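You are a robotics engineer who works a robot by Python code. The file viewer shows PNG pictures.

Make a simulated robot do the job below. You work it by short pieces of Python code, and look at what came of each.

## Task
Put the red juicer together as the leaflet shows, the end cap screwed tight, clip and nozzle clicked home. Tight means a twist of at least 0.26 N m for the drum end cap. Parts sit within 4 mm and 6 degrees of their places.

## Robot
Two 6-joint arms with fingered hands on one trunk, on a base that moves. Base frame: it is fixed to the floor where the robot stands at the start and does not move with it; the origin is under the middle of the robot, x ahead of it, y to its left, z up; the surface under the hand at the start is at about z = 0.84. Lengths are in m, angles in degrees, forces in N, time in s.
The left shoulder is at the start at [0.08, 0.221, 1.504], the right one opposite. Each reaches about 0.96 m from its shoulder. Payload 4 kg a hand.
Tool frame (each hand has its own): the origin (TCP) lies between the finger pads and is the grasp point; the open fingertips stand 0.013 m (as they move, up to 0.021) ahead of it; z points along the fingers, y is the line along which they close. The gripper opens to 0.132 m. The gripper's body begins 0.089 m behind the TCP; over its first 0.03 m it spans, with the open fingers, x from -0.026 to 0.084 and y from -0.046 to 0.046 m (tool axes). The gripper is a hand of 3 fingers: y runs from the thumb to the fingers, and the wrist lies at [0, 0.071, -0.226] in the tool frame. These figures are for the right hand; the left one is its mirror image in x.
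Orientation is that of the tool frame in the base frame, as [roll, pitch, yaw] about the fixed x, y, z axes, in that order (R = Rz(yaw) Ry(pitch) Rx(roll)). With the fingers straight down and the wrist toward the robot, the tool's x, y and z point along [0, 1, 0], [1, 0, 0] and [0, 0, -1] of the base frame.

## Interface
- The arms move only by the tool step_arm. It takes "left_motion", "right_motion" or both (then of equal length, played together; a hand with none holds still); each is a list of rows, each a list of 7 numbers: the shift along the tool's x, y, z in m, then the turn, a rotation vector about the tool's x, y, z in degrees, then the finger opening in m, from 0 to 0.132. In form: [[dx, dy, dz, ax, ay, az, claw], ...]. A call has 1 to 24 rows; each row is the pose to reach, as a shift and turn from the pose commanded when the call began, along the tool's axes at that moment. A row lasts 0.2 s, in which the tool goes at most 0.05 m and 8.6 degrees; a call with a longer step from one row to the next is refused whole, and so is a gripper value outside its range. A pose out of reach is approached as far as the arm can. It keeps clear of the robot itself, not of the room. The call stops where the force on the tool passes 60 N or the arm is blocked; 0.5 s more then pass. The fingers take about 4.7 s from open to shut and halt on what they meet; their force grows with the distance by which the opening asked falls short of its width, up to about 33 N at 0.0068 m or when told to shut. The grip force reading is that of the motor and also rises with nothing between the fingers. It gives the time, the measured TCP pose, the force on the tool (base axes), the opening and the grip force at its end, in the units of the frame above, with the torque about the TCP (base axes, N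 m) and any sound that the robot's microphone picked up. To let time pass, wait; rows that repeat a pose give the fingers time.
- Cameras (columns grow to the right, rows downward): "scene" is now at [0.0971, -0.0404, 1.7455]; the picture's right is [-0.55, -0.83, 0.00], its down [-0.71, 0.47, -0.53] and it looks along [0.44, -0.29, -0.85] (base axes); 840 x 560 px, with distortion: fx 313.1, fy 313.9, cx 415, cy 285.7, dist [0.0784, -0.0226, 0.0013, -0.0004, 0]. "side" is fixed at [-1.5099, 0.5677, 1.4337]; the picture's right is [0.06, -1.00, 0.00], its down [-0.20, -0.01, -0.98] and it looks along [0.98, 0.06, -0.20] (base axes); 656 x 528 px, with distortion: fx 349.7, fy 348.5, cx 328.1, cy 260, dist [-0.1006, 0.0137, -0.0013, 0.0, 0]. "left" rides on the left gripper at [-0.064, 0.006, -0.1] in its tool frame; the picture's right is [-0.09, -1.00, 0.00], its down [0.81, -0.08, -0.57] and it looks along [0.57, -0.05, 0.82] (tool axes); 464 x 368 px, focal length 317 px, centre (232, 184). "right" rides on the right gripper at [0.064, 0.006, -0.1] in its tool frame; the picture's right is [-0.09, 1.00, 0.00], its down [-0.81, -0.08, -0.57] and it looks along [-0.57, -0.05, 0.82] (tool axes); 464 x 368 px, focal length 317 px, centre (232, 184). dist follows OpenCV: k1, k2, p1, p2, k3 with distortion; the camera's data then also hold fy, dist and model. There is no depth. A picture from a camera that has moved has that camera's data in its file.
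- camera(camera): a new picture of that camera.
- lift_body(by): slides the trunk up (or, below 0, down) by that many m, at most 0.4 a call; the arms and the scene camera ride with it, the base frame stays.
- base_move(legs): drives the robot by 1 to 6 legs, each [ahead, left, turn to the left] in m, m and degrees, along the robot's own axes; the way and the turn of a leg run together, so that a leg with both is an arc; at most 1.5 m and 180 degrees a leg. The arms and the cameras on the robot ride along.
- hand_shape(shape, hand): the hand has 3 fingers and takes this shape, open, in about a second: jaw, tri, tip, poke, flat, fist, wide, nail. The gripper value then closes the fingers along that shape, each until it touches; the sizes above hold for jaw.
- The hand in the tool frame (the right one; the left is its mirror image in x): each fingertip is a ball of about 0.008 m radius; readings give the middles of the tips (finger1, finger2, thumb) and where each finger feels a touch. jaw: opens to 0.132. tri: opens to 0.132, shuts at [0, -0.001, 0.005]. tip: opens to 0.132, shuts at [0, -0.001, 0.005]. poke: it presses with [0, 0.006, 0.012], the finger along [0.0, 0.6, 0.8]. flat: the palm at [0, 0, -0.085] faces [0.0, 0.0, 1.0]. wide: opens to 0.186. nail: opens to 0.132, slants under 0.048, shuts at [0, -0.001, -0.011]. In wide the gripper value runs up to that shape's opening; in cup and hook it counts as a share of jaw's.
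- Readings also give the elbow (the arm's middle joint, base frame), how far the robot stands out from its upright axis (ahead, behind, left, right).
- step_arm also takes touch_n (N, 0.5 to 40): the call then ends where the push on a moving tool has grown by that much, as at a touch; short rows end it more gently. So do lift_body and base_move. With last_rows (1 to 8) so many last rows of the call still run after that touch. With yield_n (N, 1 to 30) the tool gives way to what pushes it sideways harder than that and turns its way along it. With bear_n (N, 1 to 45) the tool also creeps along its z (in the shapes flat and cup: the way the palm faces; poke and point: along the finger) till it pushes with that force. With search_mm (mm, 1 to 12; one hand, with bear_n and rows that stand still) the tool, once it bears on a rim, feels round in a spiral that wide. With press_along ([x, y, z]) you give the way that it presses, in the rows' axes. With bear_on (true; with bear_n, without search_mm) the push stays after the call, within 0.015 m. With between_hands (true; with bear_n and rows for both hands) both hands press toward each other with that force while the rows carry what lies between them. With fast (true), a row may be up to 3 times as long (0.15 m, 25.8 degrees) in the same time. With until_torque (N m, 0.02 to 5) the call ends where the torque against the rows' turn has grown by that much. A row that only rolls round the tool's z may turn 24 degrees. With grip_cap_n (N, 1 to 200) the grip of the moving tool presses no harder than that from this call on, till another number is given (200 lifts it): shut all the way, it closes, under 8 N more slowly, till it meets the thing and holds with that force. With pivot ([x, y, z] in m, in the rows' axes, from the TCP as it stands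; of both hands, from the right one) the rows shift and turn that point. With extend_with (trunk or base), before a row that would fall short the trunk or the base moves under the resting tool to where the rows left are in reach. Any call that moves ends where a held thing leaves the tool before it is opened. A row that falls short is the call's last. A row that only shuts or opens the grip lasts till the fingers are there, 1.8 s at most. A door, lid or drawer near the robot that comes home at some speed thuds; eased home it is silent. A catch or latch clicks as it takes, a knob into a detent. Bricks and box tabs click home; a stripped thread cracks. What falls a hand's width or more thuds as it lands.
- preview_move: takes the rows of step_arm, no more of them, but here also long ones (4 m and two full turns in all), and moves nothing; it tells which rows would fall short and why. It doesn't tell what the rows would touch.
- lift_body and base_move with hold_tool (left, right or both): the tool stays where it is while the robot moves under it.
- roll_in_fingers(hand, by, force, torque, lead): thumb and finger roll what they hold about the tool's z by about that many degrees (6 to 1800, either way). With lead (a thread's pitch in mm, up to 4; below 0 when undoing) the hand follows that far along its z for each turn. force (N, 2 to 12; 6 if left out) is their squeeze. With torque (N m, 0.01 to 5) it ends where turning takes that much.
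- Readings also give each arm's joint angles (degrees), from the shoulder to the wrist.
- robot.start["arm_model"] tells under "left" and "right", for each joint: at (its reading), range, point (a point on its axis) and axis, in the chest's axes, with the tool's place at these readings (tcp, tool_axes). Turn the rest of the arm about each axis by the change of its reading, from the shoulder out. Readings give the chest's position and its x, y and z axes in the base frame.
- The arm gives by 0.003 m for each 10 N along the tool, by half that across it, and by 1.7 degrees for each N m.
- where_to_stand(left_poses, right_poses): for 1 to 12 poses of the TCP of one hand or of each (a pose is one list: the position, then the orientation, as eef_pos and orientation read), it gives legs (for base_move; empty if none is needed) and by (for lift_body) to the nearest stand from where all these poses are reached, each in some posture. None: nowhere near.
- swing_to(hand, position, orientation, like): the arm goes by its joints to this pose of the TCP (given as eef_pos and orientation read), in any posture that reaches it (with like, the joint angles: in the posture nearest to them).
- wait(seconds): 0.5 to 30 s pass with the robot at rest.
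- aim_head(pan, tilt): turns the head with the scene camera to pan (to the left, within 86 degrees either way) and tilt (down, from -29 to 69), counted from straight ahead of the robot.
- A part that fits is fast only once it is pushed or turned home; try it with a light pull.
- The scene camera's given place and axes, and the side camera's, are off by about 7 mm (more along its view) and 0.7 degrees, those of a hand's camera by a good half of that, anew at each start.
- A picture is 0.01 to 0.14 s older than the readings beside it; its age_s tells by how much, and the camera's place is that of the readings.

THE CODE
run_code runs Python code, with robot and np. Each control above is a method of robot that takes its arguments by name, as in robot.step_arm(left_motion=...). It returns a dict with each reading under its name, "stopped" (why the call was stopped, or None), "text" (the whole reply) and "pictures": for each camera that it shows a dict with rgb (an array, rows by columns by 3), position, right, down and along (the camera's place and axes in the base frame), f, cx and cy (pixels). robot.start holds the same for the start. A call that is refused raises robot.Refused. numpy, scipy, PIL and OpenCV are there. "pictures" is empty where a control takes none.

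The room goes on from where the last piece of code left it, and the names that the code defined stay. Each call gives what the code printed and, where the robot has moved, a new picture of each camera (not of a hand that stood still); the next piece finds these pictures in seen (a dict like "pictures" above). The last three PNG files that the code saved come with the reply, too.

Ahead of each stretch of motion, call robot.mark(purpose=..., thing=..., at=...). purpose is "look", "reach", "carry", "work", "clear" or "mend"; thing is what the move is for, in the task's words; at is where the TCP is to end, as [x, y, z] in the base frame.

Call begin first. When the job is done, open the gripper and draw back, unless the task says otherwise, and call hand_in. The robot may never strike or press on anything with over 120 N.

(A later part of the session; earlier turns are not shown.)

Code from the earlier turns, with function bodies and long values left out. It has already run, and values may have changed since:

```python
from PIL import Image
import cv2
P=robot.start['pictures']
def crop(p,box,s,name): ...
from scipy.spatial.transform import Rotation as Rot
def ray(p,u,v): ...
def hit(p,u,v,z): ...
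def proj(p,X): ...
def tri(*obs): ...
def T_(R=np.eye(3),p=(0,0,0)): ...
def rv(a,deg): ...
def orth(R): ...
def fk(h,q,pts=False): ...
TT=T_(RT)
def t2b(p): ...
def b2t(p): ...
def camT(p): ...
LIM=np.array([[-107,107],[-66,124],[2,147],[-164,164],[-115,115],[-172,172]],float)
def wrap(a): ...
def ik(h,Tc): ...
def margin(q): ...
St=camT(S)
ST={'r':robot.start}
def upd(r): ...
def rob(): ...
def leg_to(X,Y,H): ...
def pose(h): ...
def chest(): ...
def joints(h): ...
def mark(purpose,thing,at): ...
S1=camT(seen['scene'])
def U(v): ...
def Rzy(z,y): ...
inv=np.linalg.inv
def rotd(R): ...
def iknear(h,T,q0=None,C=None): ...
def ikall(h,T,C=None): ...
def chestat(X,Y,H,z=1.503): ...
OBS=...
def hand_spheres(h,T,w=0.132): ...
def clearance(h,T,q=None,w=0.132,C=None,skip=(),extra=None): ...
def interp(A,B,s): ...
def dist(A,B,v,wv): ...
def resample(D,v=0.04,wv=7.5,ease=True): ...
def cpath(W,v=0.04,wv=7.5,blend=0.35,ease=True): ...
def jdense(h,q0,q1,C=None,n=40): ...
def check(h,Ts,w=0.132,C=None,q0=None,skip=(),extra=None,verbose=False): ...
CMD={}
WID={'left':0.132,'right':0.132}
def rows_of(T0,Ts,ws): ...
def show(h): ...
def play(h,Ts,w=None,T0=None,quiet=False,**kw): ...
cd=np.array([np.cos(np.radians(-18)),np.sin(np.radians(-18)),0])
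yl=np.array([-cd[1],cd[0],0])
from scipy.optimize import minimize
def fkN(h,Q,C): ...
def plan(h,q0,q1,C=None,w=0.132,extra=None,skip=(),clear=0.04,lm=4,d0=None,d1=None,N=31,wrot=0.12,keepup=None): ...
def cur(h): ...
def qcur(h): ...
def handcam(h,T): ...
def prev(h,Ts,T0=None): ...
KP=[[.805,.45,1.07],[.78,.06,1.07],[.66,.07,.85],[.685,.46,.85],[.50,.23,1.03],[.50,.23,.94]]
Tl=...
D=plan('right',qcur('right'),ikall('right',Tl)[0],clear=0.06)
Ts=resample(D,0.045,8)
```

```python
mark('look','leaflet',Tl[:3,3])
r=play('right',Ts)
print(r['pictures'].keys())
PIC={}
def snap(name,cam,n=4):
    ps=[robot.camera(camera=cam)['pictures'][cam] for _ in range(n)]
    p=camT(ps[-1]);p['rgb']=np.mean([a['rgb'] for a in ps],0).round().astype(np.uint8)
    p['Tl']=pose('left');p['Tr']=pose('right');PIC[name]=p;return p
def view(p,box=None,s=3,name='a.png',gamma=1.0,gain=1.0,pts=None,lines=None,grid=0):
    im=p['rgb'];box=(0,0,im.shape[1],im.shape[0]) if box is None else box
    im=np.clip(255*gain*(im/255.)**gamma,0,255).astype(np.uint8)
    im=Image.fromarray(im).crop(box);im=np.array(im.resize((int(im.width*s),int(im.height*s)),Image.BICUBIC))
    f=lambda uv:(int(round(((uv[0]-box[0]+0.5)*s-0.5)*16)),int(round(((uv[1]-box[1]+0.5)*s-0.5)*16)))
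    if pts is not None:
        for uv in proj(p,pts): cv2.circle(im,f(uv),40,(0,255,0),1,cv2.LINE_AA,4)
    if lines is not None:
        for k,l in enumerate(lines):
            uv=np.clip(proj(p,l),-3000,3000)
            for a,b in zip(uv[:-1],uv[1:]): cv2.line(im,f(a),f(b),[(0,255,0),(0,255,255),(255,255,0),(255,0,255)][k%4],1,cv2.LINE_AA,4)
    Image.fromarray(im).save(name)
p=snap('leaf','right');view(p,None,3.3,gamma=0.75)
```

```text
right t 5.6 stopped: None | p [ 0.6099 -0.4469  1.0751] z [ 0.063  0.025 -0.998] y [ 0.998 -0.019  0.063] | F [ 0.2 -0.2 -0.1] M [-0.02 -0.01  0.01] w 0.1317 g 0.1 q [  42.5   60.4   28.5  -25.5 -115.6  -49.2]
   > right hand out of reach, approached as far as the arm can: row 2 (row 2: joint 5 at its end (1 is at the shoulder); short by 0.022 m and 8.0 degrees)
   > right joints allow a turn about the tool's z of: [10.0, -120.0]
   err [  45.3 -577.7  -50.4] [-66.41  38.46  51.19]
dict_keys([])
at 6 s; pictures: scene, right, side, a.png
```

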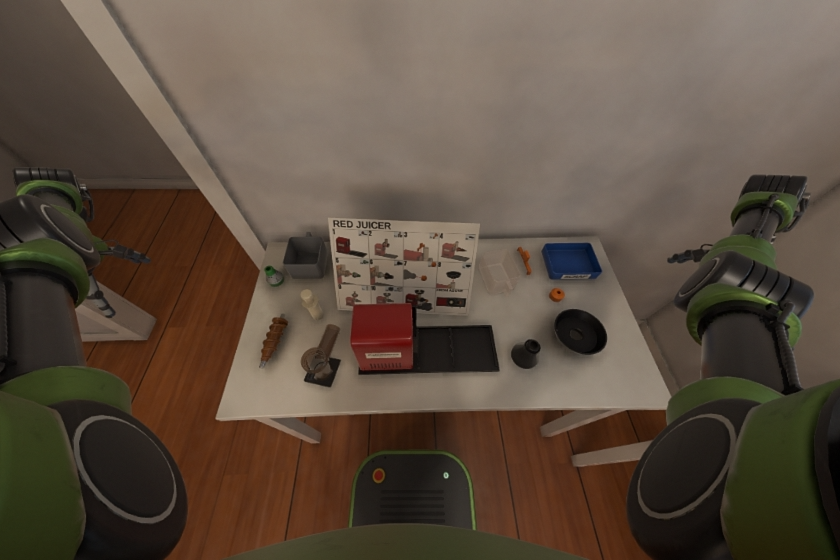

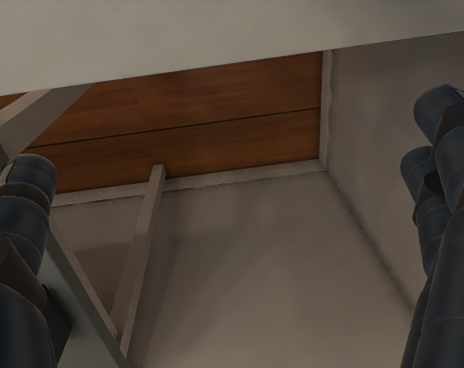

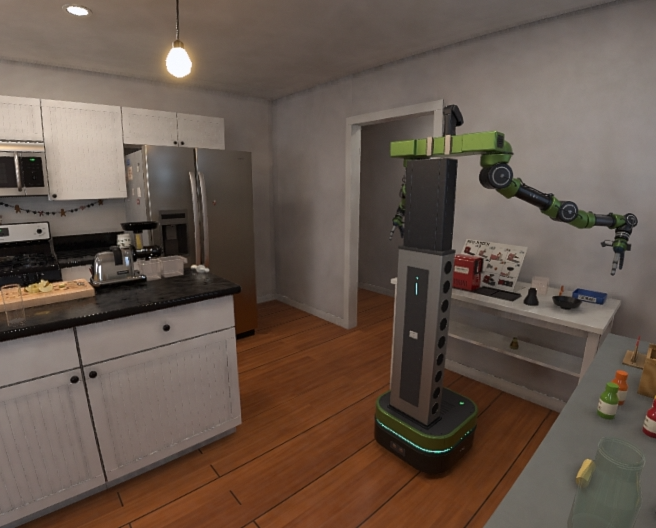

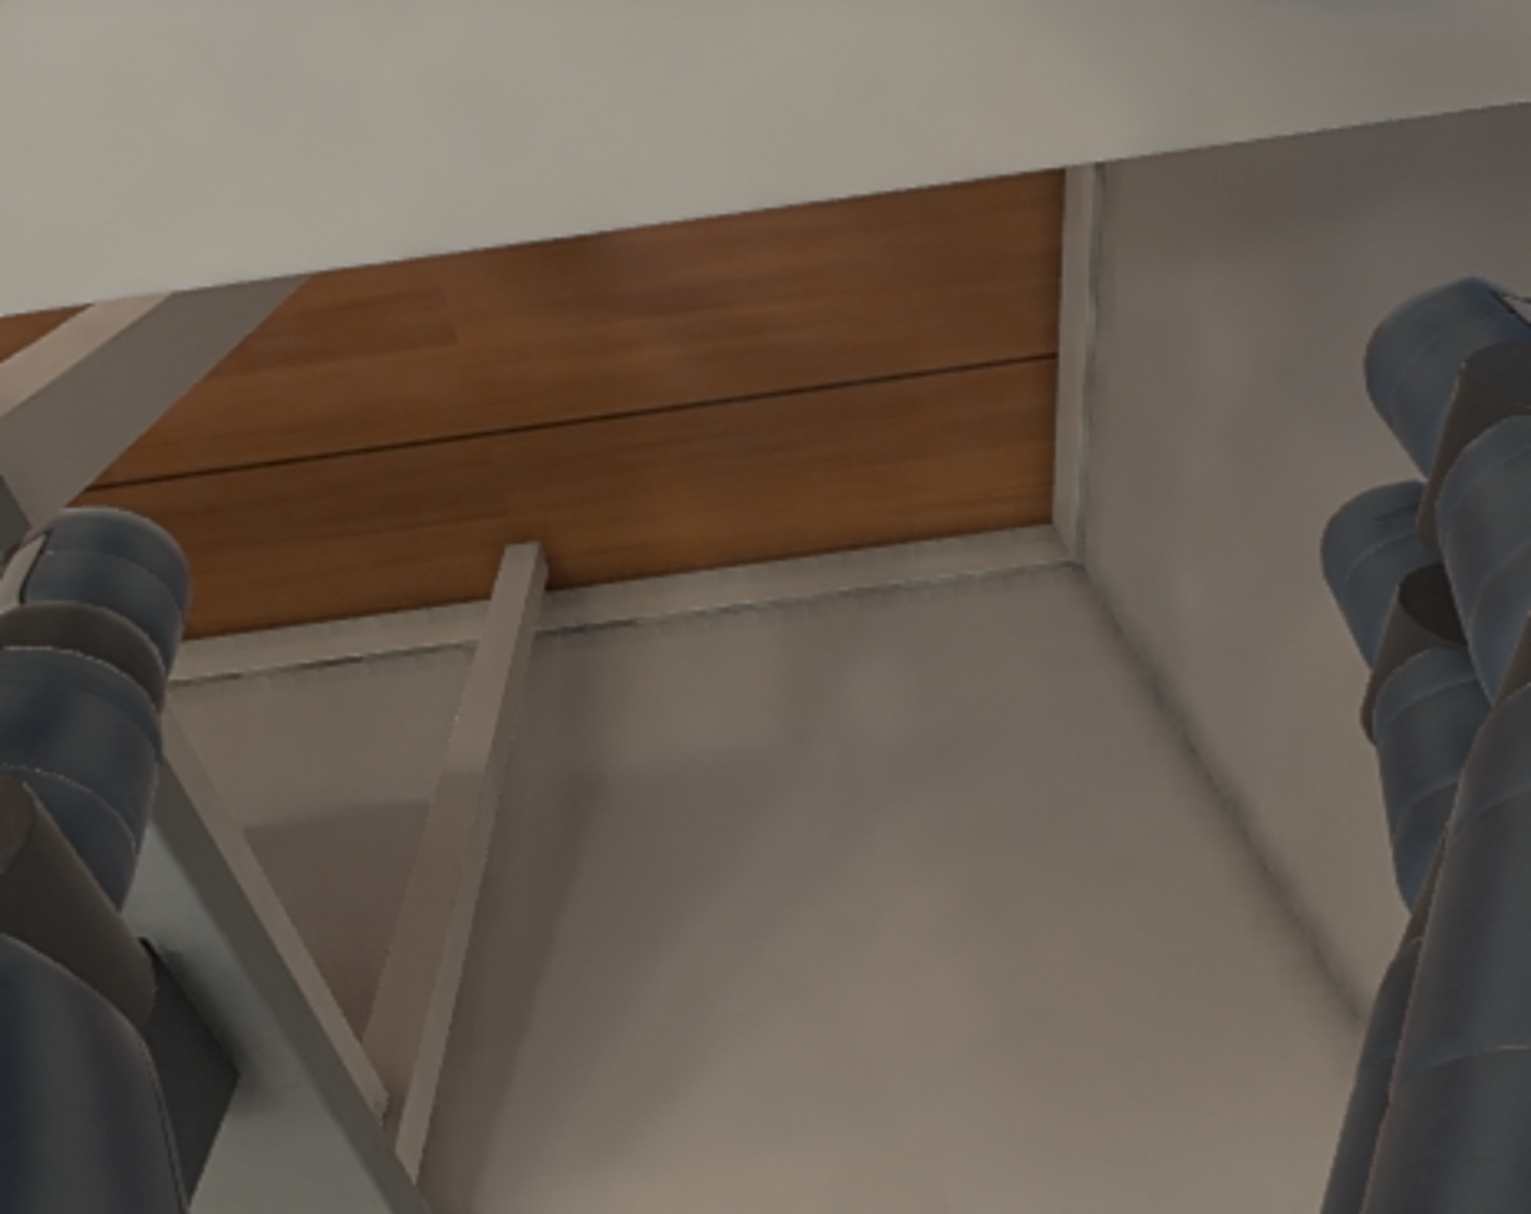

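```python
import inspect
def plan(h,q0,q1,C=None,w=0.132,extra=None,skip=(),clear=0.04,lm=10,d0=None,d1=None,N=31,wrot=0.12,keepup=None):
    C=chest() if C is None else C
    s=np.linspace(0,1,N);K=5;B=np.stack([np.sin((k+1)*np.pi*s)/(k+1) for k in range(K)],1)
    c0,r=hand_spheres(h,np.eye(4),w)
    if extra is not None: e=np.array(extra);c0=np.vstack([c0,e[:,:3]]);r=np.r_[r,e[:,3]]
    r=np.r_[r,np.linspace(.06,.045,5)];f=np.linspace(0,1,5)[None,:,None]
    lo=np.array([v[0] for k,v in OBS.items() if k not in skip]);hi=np.array([v[1] for k,v in OBS.items() if k not in skip])
    def Qof(x): return q0+(q1-q0)*s[:,None]+B@x.reshape(K,6)*30
    def dd(R,t,ps):
        c=np.concatenate([np.einsum('nij,kj->nki',R,c0)+t[:,None],ps[:,2:3]*(1-f)+ps[:,4:5]*f],1)
        cc=(c-C[:3,3])@C[:3,:3];eb=np.maximum(np.array([-.25,-.11,-1.2])-cc,cc-np.array([-0.02,.11,.1]))
        c=c[:,:,None];e=np.concatenate([np.maximum(lo-c,c-hi),eb[:,:,None]],2)
        return (np.linalg.norm(np.maximum(e,0),axis=3)+np.minimum(e.max(3),0)).min(2)-r
    D=dd(*fkN(h,np.array([q0,q1]),C))
    need=np.minimum(clear,np.minimum(D[0][None]+s[:,None]*0.3,D[1][None]+(1-s[:,None])*0.3))
    mg=lambda q:np.minimum(q-LIM[:,0],LIM[:,1]-q)
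    ml=np.minimum(lm+np.array([0,0,15,0,0,0]),np.minimum(mg(q0)+s[:,None]*120,mg(q1)+(1-s[:,None])*120))
    def cost(x):
        Q=Qof(x);R,t,ps=fkN(h,Q,C);dt=np.diff(t,axis=0)
        c=N*((dt**2).sum()+wrot**2/2*(np.diff(R,axis=0)**2).sum()+0.08**2*(np.radians(np.diff(Q,axis=0))**2).sum())
        c+=30*(np.maximum(0,need-dd(R,t,ps))**2).sum()
        c+=0.01*(np.maximum(0,ml-mg(Q))**2).sum()
        for d,v in ((d0,t[2]-t[0]),(d1,t[-1]-t[-3])):
            if d is not None: c+=100*((v-U(d)*max(np.linalg.norm(v),0.02))**2).sum()
        if keepup is not None: c+=keepup[1]*((R@np.array(keepup[0]))[:,:2]**2).mean()
        return c
    res=minimize(cost,np.zeros(K*6),method='L-BFGS-B',options=dict(maxiter=120))
    s2=np.linspace(0,1,90);Q=q0+(q1-q0)*s2[:,None]+np.stack([np.sin((k+1)*np.pi*s2)/(k+1) for k in range(K)],1)@res.x.reshape(K,6)*30
    R,t,_=fkN(h,Q,C);return [T_(a,b) for a,b in zip(R,t)]
def play(h,Ts,w=None,T0=None,quiet=False,**kw):
    n=len(Ts)
    if w is None: ws=[WID[h]]*n
    elif np.isscalar(w): ws=[w]*n
    else: ws=list(w)
    T0=cur(h) if T0 is None else T0
    k=int(np.ceil(n/24));m=int(np.ceil(n/k));bad=False
    for i in range(0,n,m):
        r=upd(robot.step_arm(**{h+'_motion':rows_of(T0,Ts[i:i+m],ws[i:i+m])},**kw))
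        T0=Ts[i:i+m][-1];CMD[h]=T0;WID[h]=ws[i:i+m][-1]
        bad=bool(r['stopped']) or 'out of reach' in r['text']
        if bad or any(a in kw for a in ('bear_n','yield_n')):
            CMD[h]=None;T0=pose(h)
            if bad: break
    r['bad']=bad
    if not quiet or bad:
        show(h);E=pose(h);print('   err',((E[:3,3]-Ts[-1][:3,3])*1000).round(1),rotd(E[:3,:3]@Ts[-1][:3,:3].T).round(2))
    return r
CMD['right']=None
print(robot.preview_move(right_motion=[[0,0,0,0,0,0,0.132]])['text'])
T=TT@pose('right');print(np.array(ST['r']['right_fingertips'])@T[:3,:3].T+T[:3,3])
D=plan('right',qcur('right'),ikall('right',Tl)[0],clear=0.06,lm=12)
Ts=resample(D,0.045,7.5);check('right',Ts);prev('right',Ts)
mark('look','leaflet',Tl[:3,3])
r=play('right',Ts)
if not r['bad']:
    p=snap('leaf','right');view(p,None,3.3,gamma=0.75)
```

```text
every row is in reach
right fingertips at the last pose, as now bent (base frame): [[0.184, -0.789, 1.075], [0.167, -0.806, 1.075], [0.071, -0.692, 1.066]]
[[ 0.1846 -0.7903  1.075 ]
 [ 0.1683 -0.8075  1.0747]
 [ 0.0719 -0.6927  1.0658]]
rows 20 margin (3.1, 0) clear (0.0585, 'hopper', 2, 7) max joint step 9.3 end [ 11. -22. 125.  77. -83.  25.]
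every row is in reach
right t 10.8 stopped: None | p [0.5633 0.129  1.1256] z [ 0.868  0.425 -0.257] y [ 0.44  -0.898  0.002] | F [ 0.6 -0.4  0.9] M [-0.02 -0.01 -0.01] w 0.1317 g 0.1 q [ 11.9 -22.4 125.7  76.6 -83.5  24.6]
   > right joints allow a turn about the tool's z of: [100.0, -220.0]
   err [-1.3 -1.7  0.1] [-0.09  0.03 -0.08]
at 11 s; pictures: scene, right, side, a.png
```

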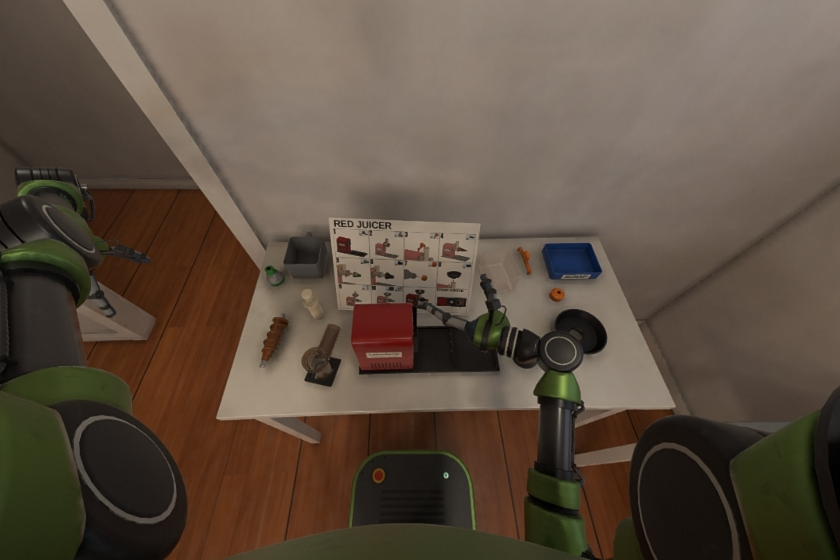

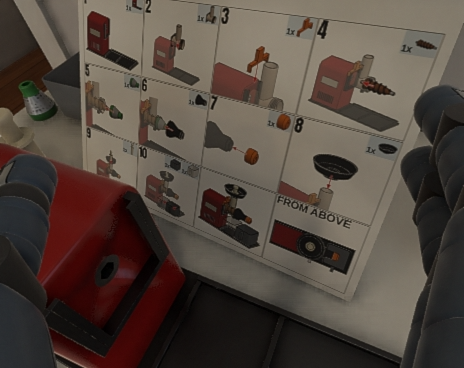

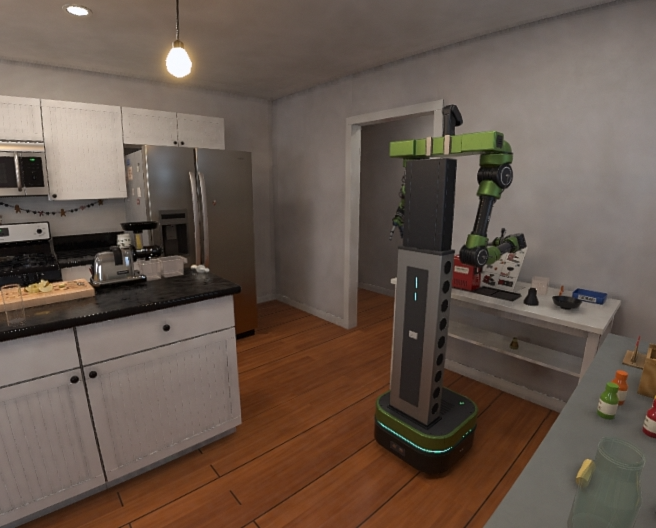

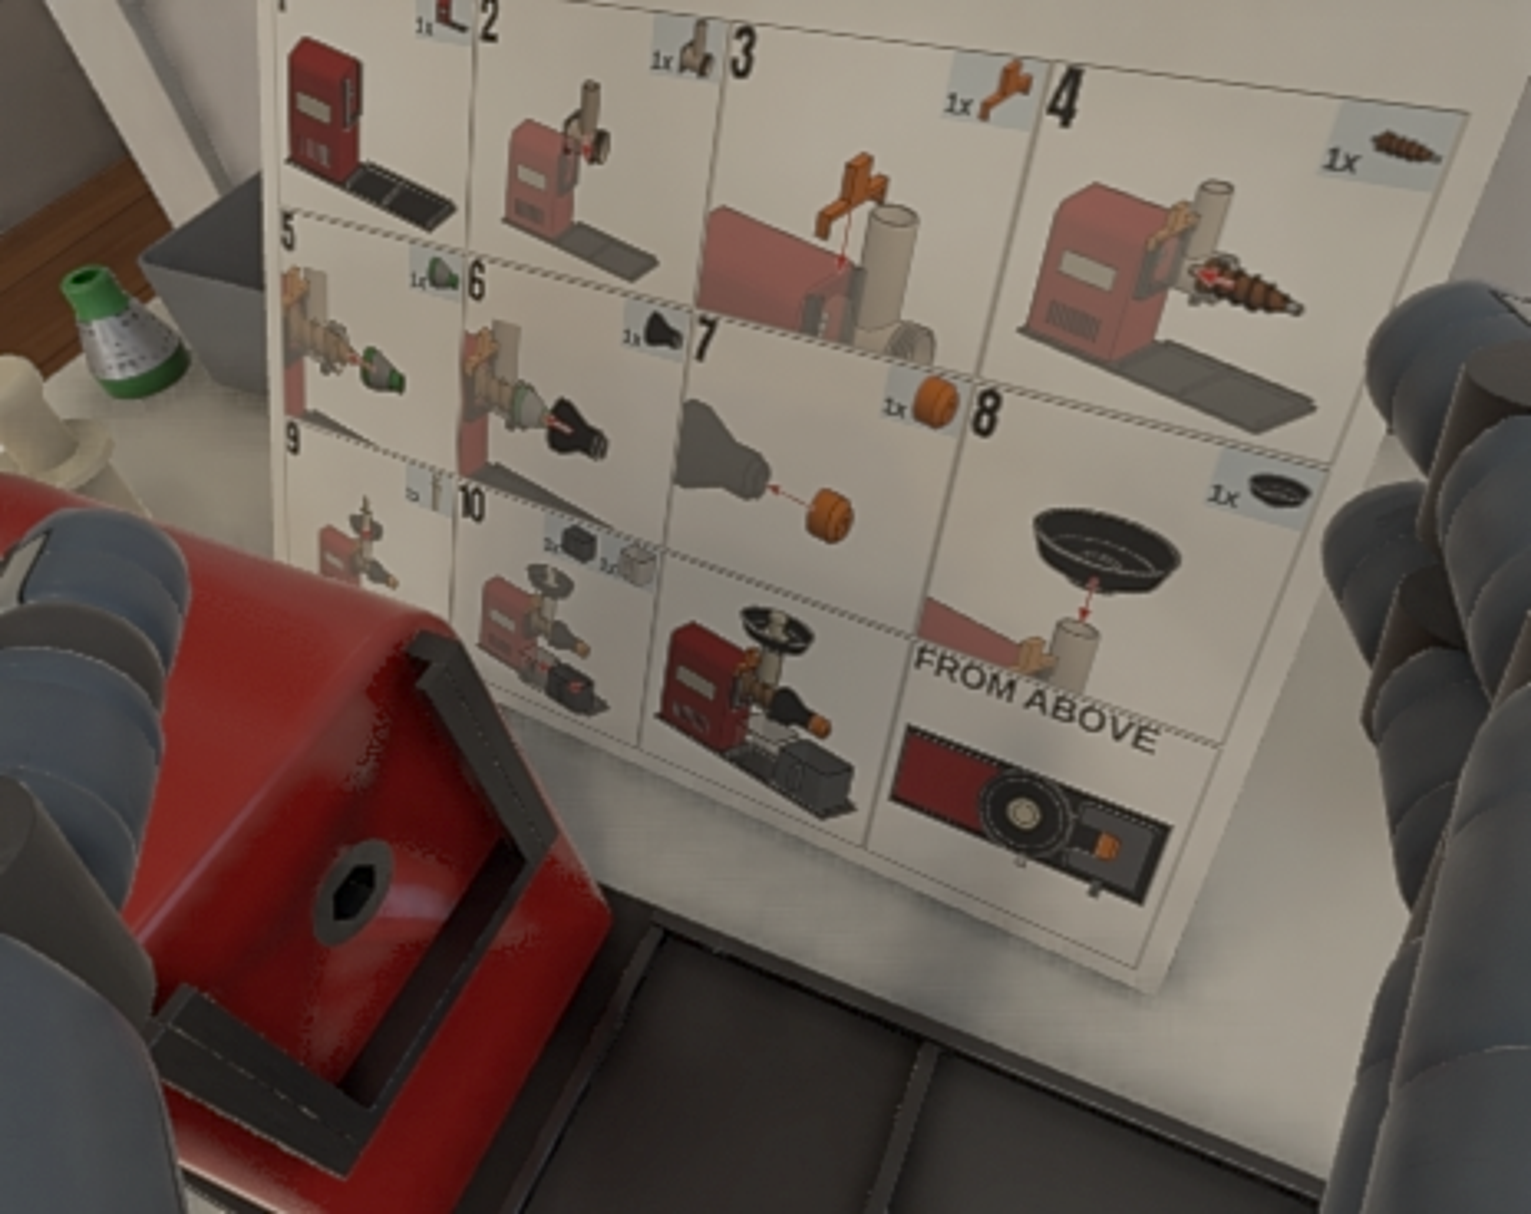

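```python
p=snap('leaf','right',12)
src=np.float32([[1466,112],[1137,967],[281,207],[1331,467],[866,845],[1050,61],[727,20],[640,746],[467,256]])/3.3-0.35
dst=np.float32([[4,0],[4,3],[0,1],[4,1],[3,3],[3,0],[2,0],[2,3],[1,1]])*[420,370]
H,_=cv2.findHomography(src,dst)
im=np.clip(255*1.25*(p['rgb']/255.)**0.7,0,255).astype(np.uint8)
Image.fromarray(cv2.warpPerspective(im,H,(1680,1110),flags=cv2.INTER_CUBIC)).save('a.png')
view(p,(30,175,200,368),6,'b.png',gamma=0.55,gain=1.3)
```

```text
at 11 s; pictures: a.png, b.png
```

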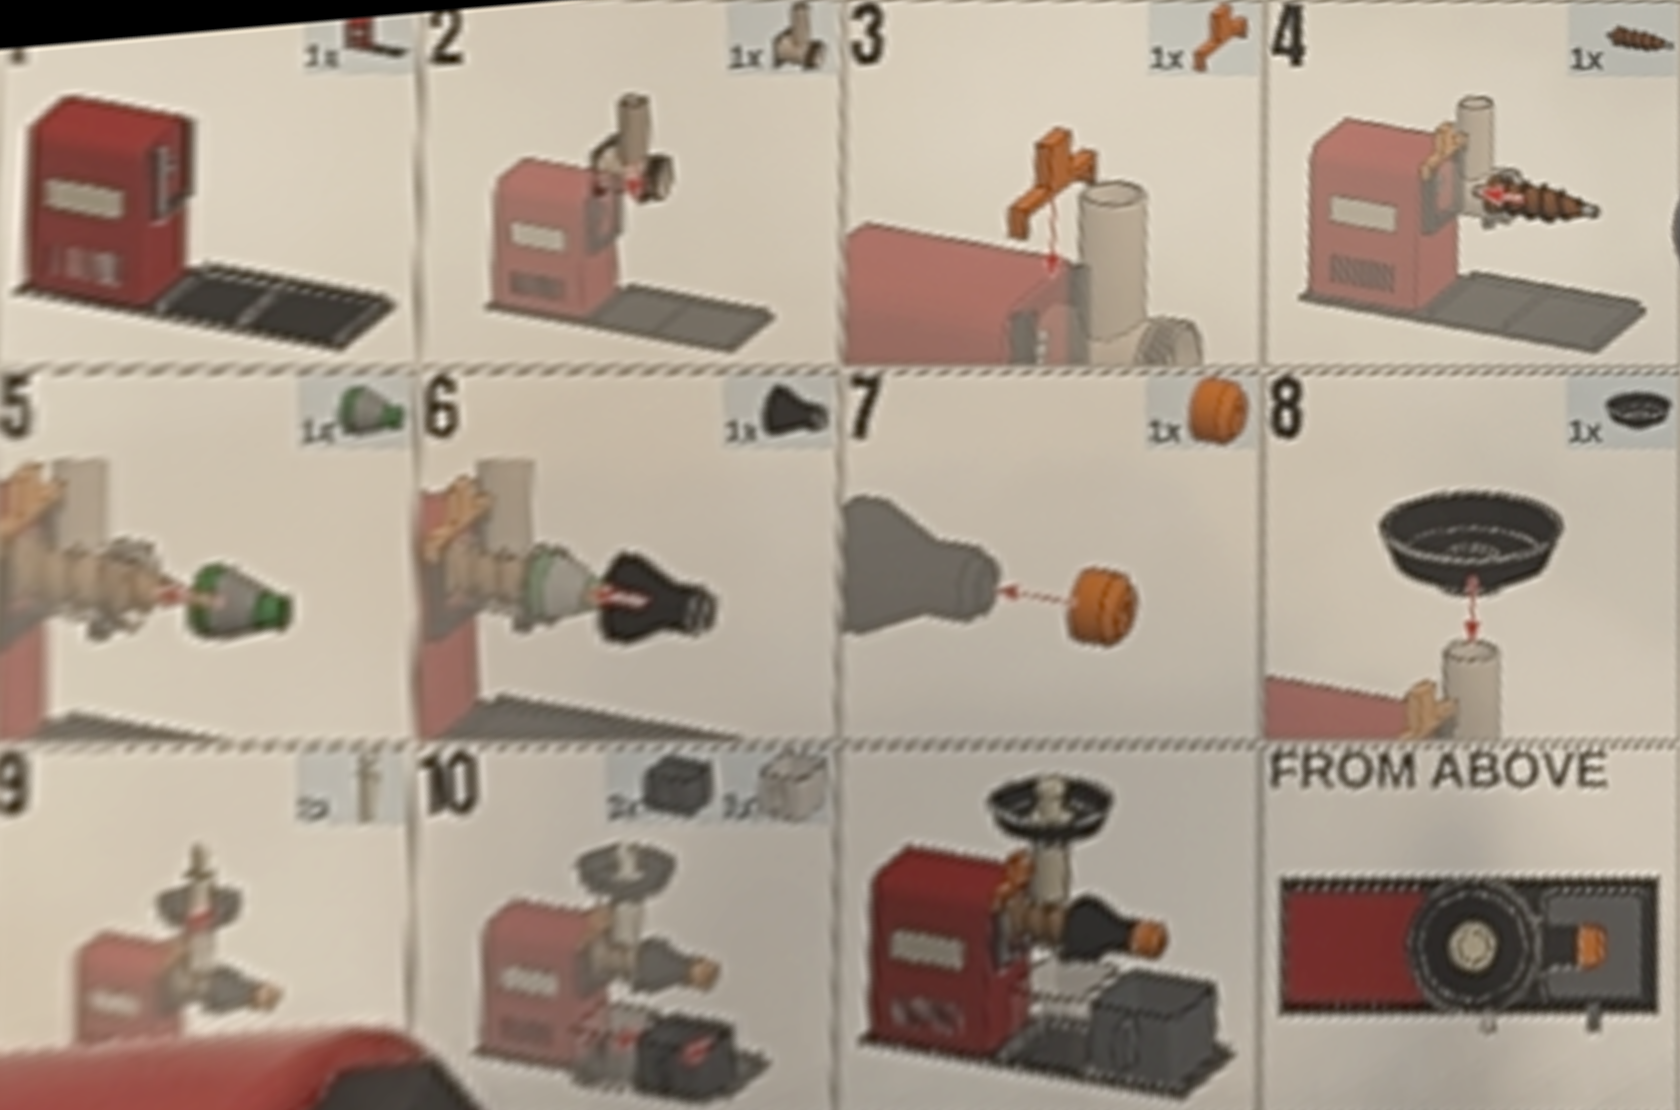

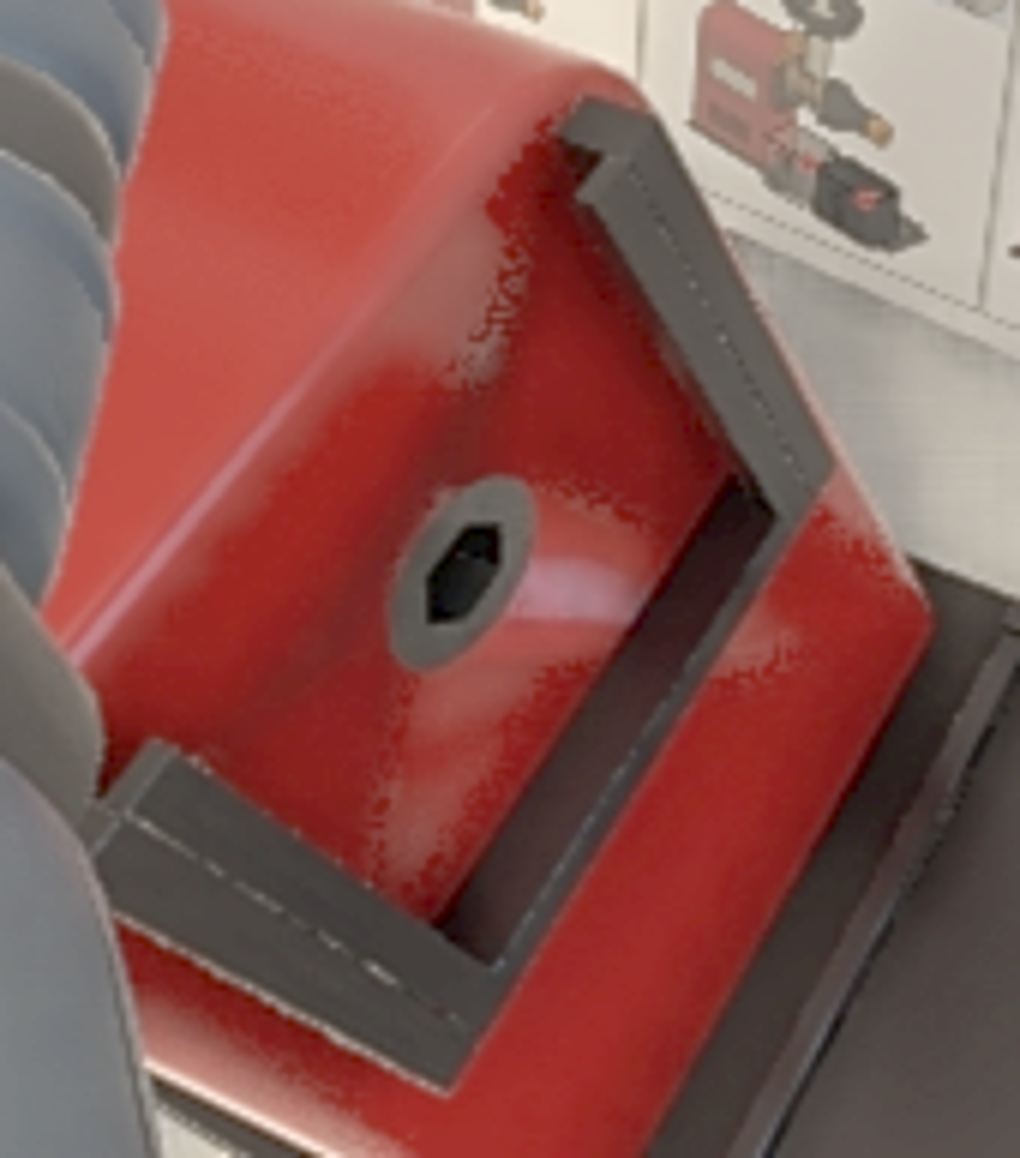

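```python
from scipy.optimize import least_squares
def px(box,s,x,y): return (box[0]+(x+0.5)/s-0.5,box[1]+(y+0.5)/s-0.5)
p=PIC['leaf'];bx=(30,175)
# juicer frame: origin hex centre on motor face; x away, y into motor, z up
def mountpts(g):
    wi,wo,wl,d,ds,zt,zf,zb=g
    return dict(fib=(wi,0,zt),fob=(wo,0,zt),fof=(wo,-d,zt),flf=(wl,-d,zt),flb=(wl,-ds,zt),fjf=(wi,-d,zt),fsc=(wi,-ds,zt),fbo=(wo,-d,zb),ffl=(wl,-d,zf),nbo=(-wo,-d,zb),nfl=(-wl,-d,zf),nlf=(-wl,-d,zt),nlb=(-wl,-ds,zt),njf=(-wi,-d,zt),nof=(-wo,-d,zt),hex=(0,0,0))
MO={'leaf':{k:px(bx,6,*v) for k,v in dict(fib=(556,133),fob=(588,98),fof=(655,117),flf=(587,203),flb=(574,196),fjf=(623,160),fsc=(603,155),fbo=(835,468),ffl=(776,518),nbo=(450,1093),nfl=(492,967),nlf=(178,750),nlb=(153,740),njf=(128,812),hex=(463,573)).items()}}
def res(x,Y0):
    m=mountpts(x[3:]);R=rv([0,0,1],x[2]);o=np.array([x[0],Y0,x[1]])
    return np.concatenate([proj(p,o+R@np.array(m[k]))[0]-v for k,v in MO['leaf'].items()])
for Y0 in (0.235,0.24):
    s=least_squares(res,[.54,.98,0,.036,.044,.03,.01,.007,.04,-.04,-.045],args=(Y0,));print(s.x,np.abs(s.fun).max())
print('tray corner',hit(p,*px((0,0),3.3,661,926),.849),hit(p,*px((0,0),3.3,930,1045),.849), tri((p,*px((0,0),3.3,930,1045)),(S1,*px((410,210),6,241,712))))
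print('screen top',tri((p,*px((0,0),3.3,84,279)),(S1,268,268.5),(St,271.3,216)))
print('leaf BR',tri((p,*px((0,0),3.3,1152,993)),(St,439.5,290),(S1,467.5,315.5)))
for ph in (60,75,90,105):
    c,s_=np.cos(np.radians(ph)),np.sin(np.radians(ph))
    print(ph,[np.round(ikall('right',T_(Rzy([0,0,-1],c*yl+s_*cd),[0.483,0.498,z]))).tolist() for z in (0.925,1.0,1.13)],[np.round(ikall('right',T_(Rzy([0,1,0],[-c,0,s_]),[0.54,0.145,z]))).tolist() for z in (0.98,1.08)])
T=pose('right');view(p,None,2.5,'a.png',gamma=0.6,pts=np.array(ST['r']['right_fingertips'])@T[:3,:3].T+T[:3,3])
```

```text
[ 0.5419  0.9967  0.9259  0.0416  0.0484  0.0349  0.0104  0.0076  0.0386 -0.0432 -0.0517] 1.0844970319153049
[ 0.5435  0.9893  0.9259  0.043   0.0501  0.0361  0.0108  0.0079  0.04   -0.0447 -0.0534] 1.084497154538667
tray corner [0.6078 0.2181 0.849 ] [0.6062 0.1146 0.849 ] (array([0.6183, 0.1178, 0.8123]), [0.0009348221680646222, 0.0009348221680646085])
screen top (array([0.8046, 0.699 , 0.9047]), [0.0007113992151420673, 0.00022237095919752062, 0.0005580009391668139])
leaf BR (array([0.6572, 0.0562, 0.8297]), [0.006442351504507707, 0.0032444997532088088, 0.003634015620321345])
60 [[[-53.0, 48.0, 26.0, 25.0, -105.0, 40.0], [-53.0, 48.0, 26.0, -155.0, 105.0, -140.0]], [], []] [[[15.0, -3.0, 85.0, 57.0, -80.0, -131.0], [15.0, -3.0, 85.0, -123.0, 80.0, 49.0]], [[16.0, -4.0, 103.0, 56.0, -90.0, -117.0], [16.0, -4.0, 103.0, -124.0, 90.0, 63.0]]]
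75 [[[-52.0, 42.0, 37.0, 32.0, -103.0, 54.0], [-52.0, 42.0, 37.0, -148.0, 103.0, -126.0]], [], []] [[[15.0, -1.0, 83.0, 51.0, -88.0, -117.0], [15.0, -1.0, 83.0, -129.0, 88.0, 63.0]], [[15.0, -2.0, 102.0, 52.0, -99.0, -104.0], [15.0, -2.0, 102.0, -128.0, 99.0, 76.0]]]
90 [[[-51.0, 37.0, 46.0, 37.0, -99.0, 68.0], [-51.0, 37.0, 46.0, -143.0, 99.0, -112.0]], [[-51.0, 36.0, 62.0, 39.0, -110.0, 77.0], [-51.0, 36.0, 62.0, -141.0, 110.0, -103.0]], []] [[[14.0, 2.0, 81.0, 48.0, -97.0, -106.0], [14.0, 2.0, 81.0, -132.0, 97.0, 74.0]], [[14.0, 1.0, 99.0, 51.0, -108.0, -92.0], [14.0, 1.0, 99.0, -129.0, 108.0, 88.0]]]
105 [[[-51.0, 33.0, 53.0, 40.0, -92.0, 82.0], [-51.0, 33.0, 53.0, -140.0, 92.0, -98.0]], [[-51.0, 32.0, 67.0, 41.0, -102.0, 90.0], [-51.0, 32.0, 67.0, -139.0, 102.0, -90.0]], []] [[[13.0, 5.0, 77.0, 46.0, -105.0, -95.0], [13.0, 5.0, 77.0, -134.0, 105.0, 85.0]], []]
at 11 s; pictures: a.png
```

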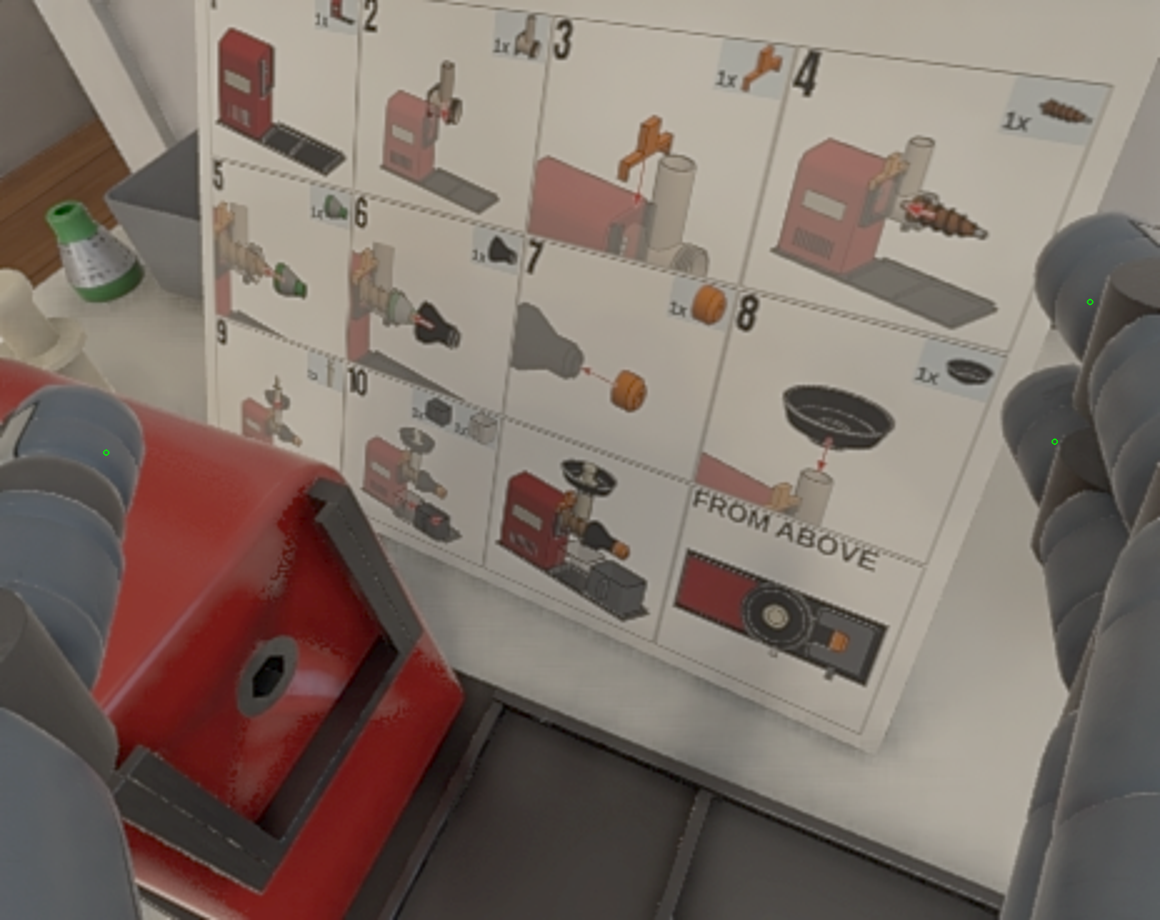

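```python
def mg2(q): return float(np.min(np.minimum(q-LIM[:,0]-np.array([0,40,25,0,0,0]),LIM[:,1]-q)))
def bestm(h,Ts,C,sign=-1):
    m=999
    for T in Ts:
        s=[mg2(q) for q in ik(h,inv(C)@T) if q[4]*sign>=0]
        m=min(m,max(s) if s else -99)
    return round(m,1)
def drumposes(ph):
    c,s_=np.cos(np.radians(ph)),np.sin(np.radians(ph))
    return [T_(Rzy([0,0,-1],c*yl+s_*cd),[0.483,0.498,z]) for z in (0.925,1.01)]+[T_(Rzy([0,1,0],[-c,0,s_]),[0.543,0.15,z]) for z in (0.985,1.085)]
out=[]
for X in (0,0.05,0.094,0.15,0.2,0.25):
  for Y in (0.15,0.2,0.2445,0.3,0.35,0.4):
    for z in (1.45,1.503,1.55,1.58):
      for ph in (75,90):
        out.append((bestm('right',drumposes(ph),chestat(X,Y,-1.5,z)),X,Y,z,ph))
out.sort(reverse=True);print(out[:15]);print([o for o in out if o[1]==0.094 and o[2]==0.2445])
```

```text
[(11.7, 0.2, 0.2445, 1.58, 90), (9.7, 0.2, 0.2, 1.55, 90), (9.6, 0.15, 0.2445, 1.55, 90), (9.1, 0.2, 0.2, 1.503, 90), (9.0, 0.2, 0.15, 1.45, 90), (9.0, 0.15, 0.2, 1.503, 90), (8.4, 0.2, 0.2445, 1.55, 90), (8.4, 0.15, 0.2445, 1.58, 90), (8.4, 0.15, 0.15, 1.45, 90), (8.0, 0.094, 0.3, 1.58, 90), (7.1, 0.15, 0.3, 1.58, 90), (6.6, 0.2, 0.2445, 1.58, 75), (5.9, 0.2, 0.15, 1.503, 90), (5.3, 0.05, 0.3, 1.55, 90), (5.1, 0.25, 0.2445, 1.58, 90)]
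[(4.4, 0.094, 0.2445, 1.503, 90), (-1.8, 0.094, 0.2445, 1.45, 90), (-2.3, 0.094, 0.2445, 1.503, 75), (-2.4, 0.094, 0.2445, 1.55, 90), (-8.9, 0.094, 0.2445, 1.45, 75), (-99, 0.094, 0.2445, 1.58, 90), (-99, 0.094, 0.2445, 1.58, 75), (-99, 0.094, 0.2445, 1.55, 75)]
at 11 s; pictures: none, as the robot has not moved
```

```python
snap('s_a','scene',3)
mark('reach','drum',pose('right')[:3,3]+[0.1,0,0.07])
r=upd(robot.lift_body(by=0.07));CMD.clear()
snap('m2','right',6);snap('s_b','scene',3)
r=upd(robot.base_move(legs=[[0.10,0,0]]));CMD.clear();show('right');print(rob(),chest()[:3,3])
snap('m3','right',6);snap('s_c','scene',3)
view(PIC['m2'],(30,175,200,368),6,'b.png',gamma=0.55,gain=1.3)
view(PIC['s_c'],(240,300,440,440),7,'a.png',gamma=0.7,gain=1.2)
```

```text
right t 14.3 stopped: None | p [0.6596 0.1272 1.1964] z [ 0.868  0.425 -0.257] y [ 0.44  -0.898  0.004] | F [0.6 0.1 0.1] M [-0.01 -0.01 -0.01] w 0.1317 g 0.1 q [ 11.9 -22.6 125.9  76.6 -83.5  24.5]
[ 0.191   0.2389 -1.6   ] [0.195  0.2442 1.5734]
at 14 s; pictures: scene, right, left, side, b.png, a.png
```

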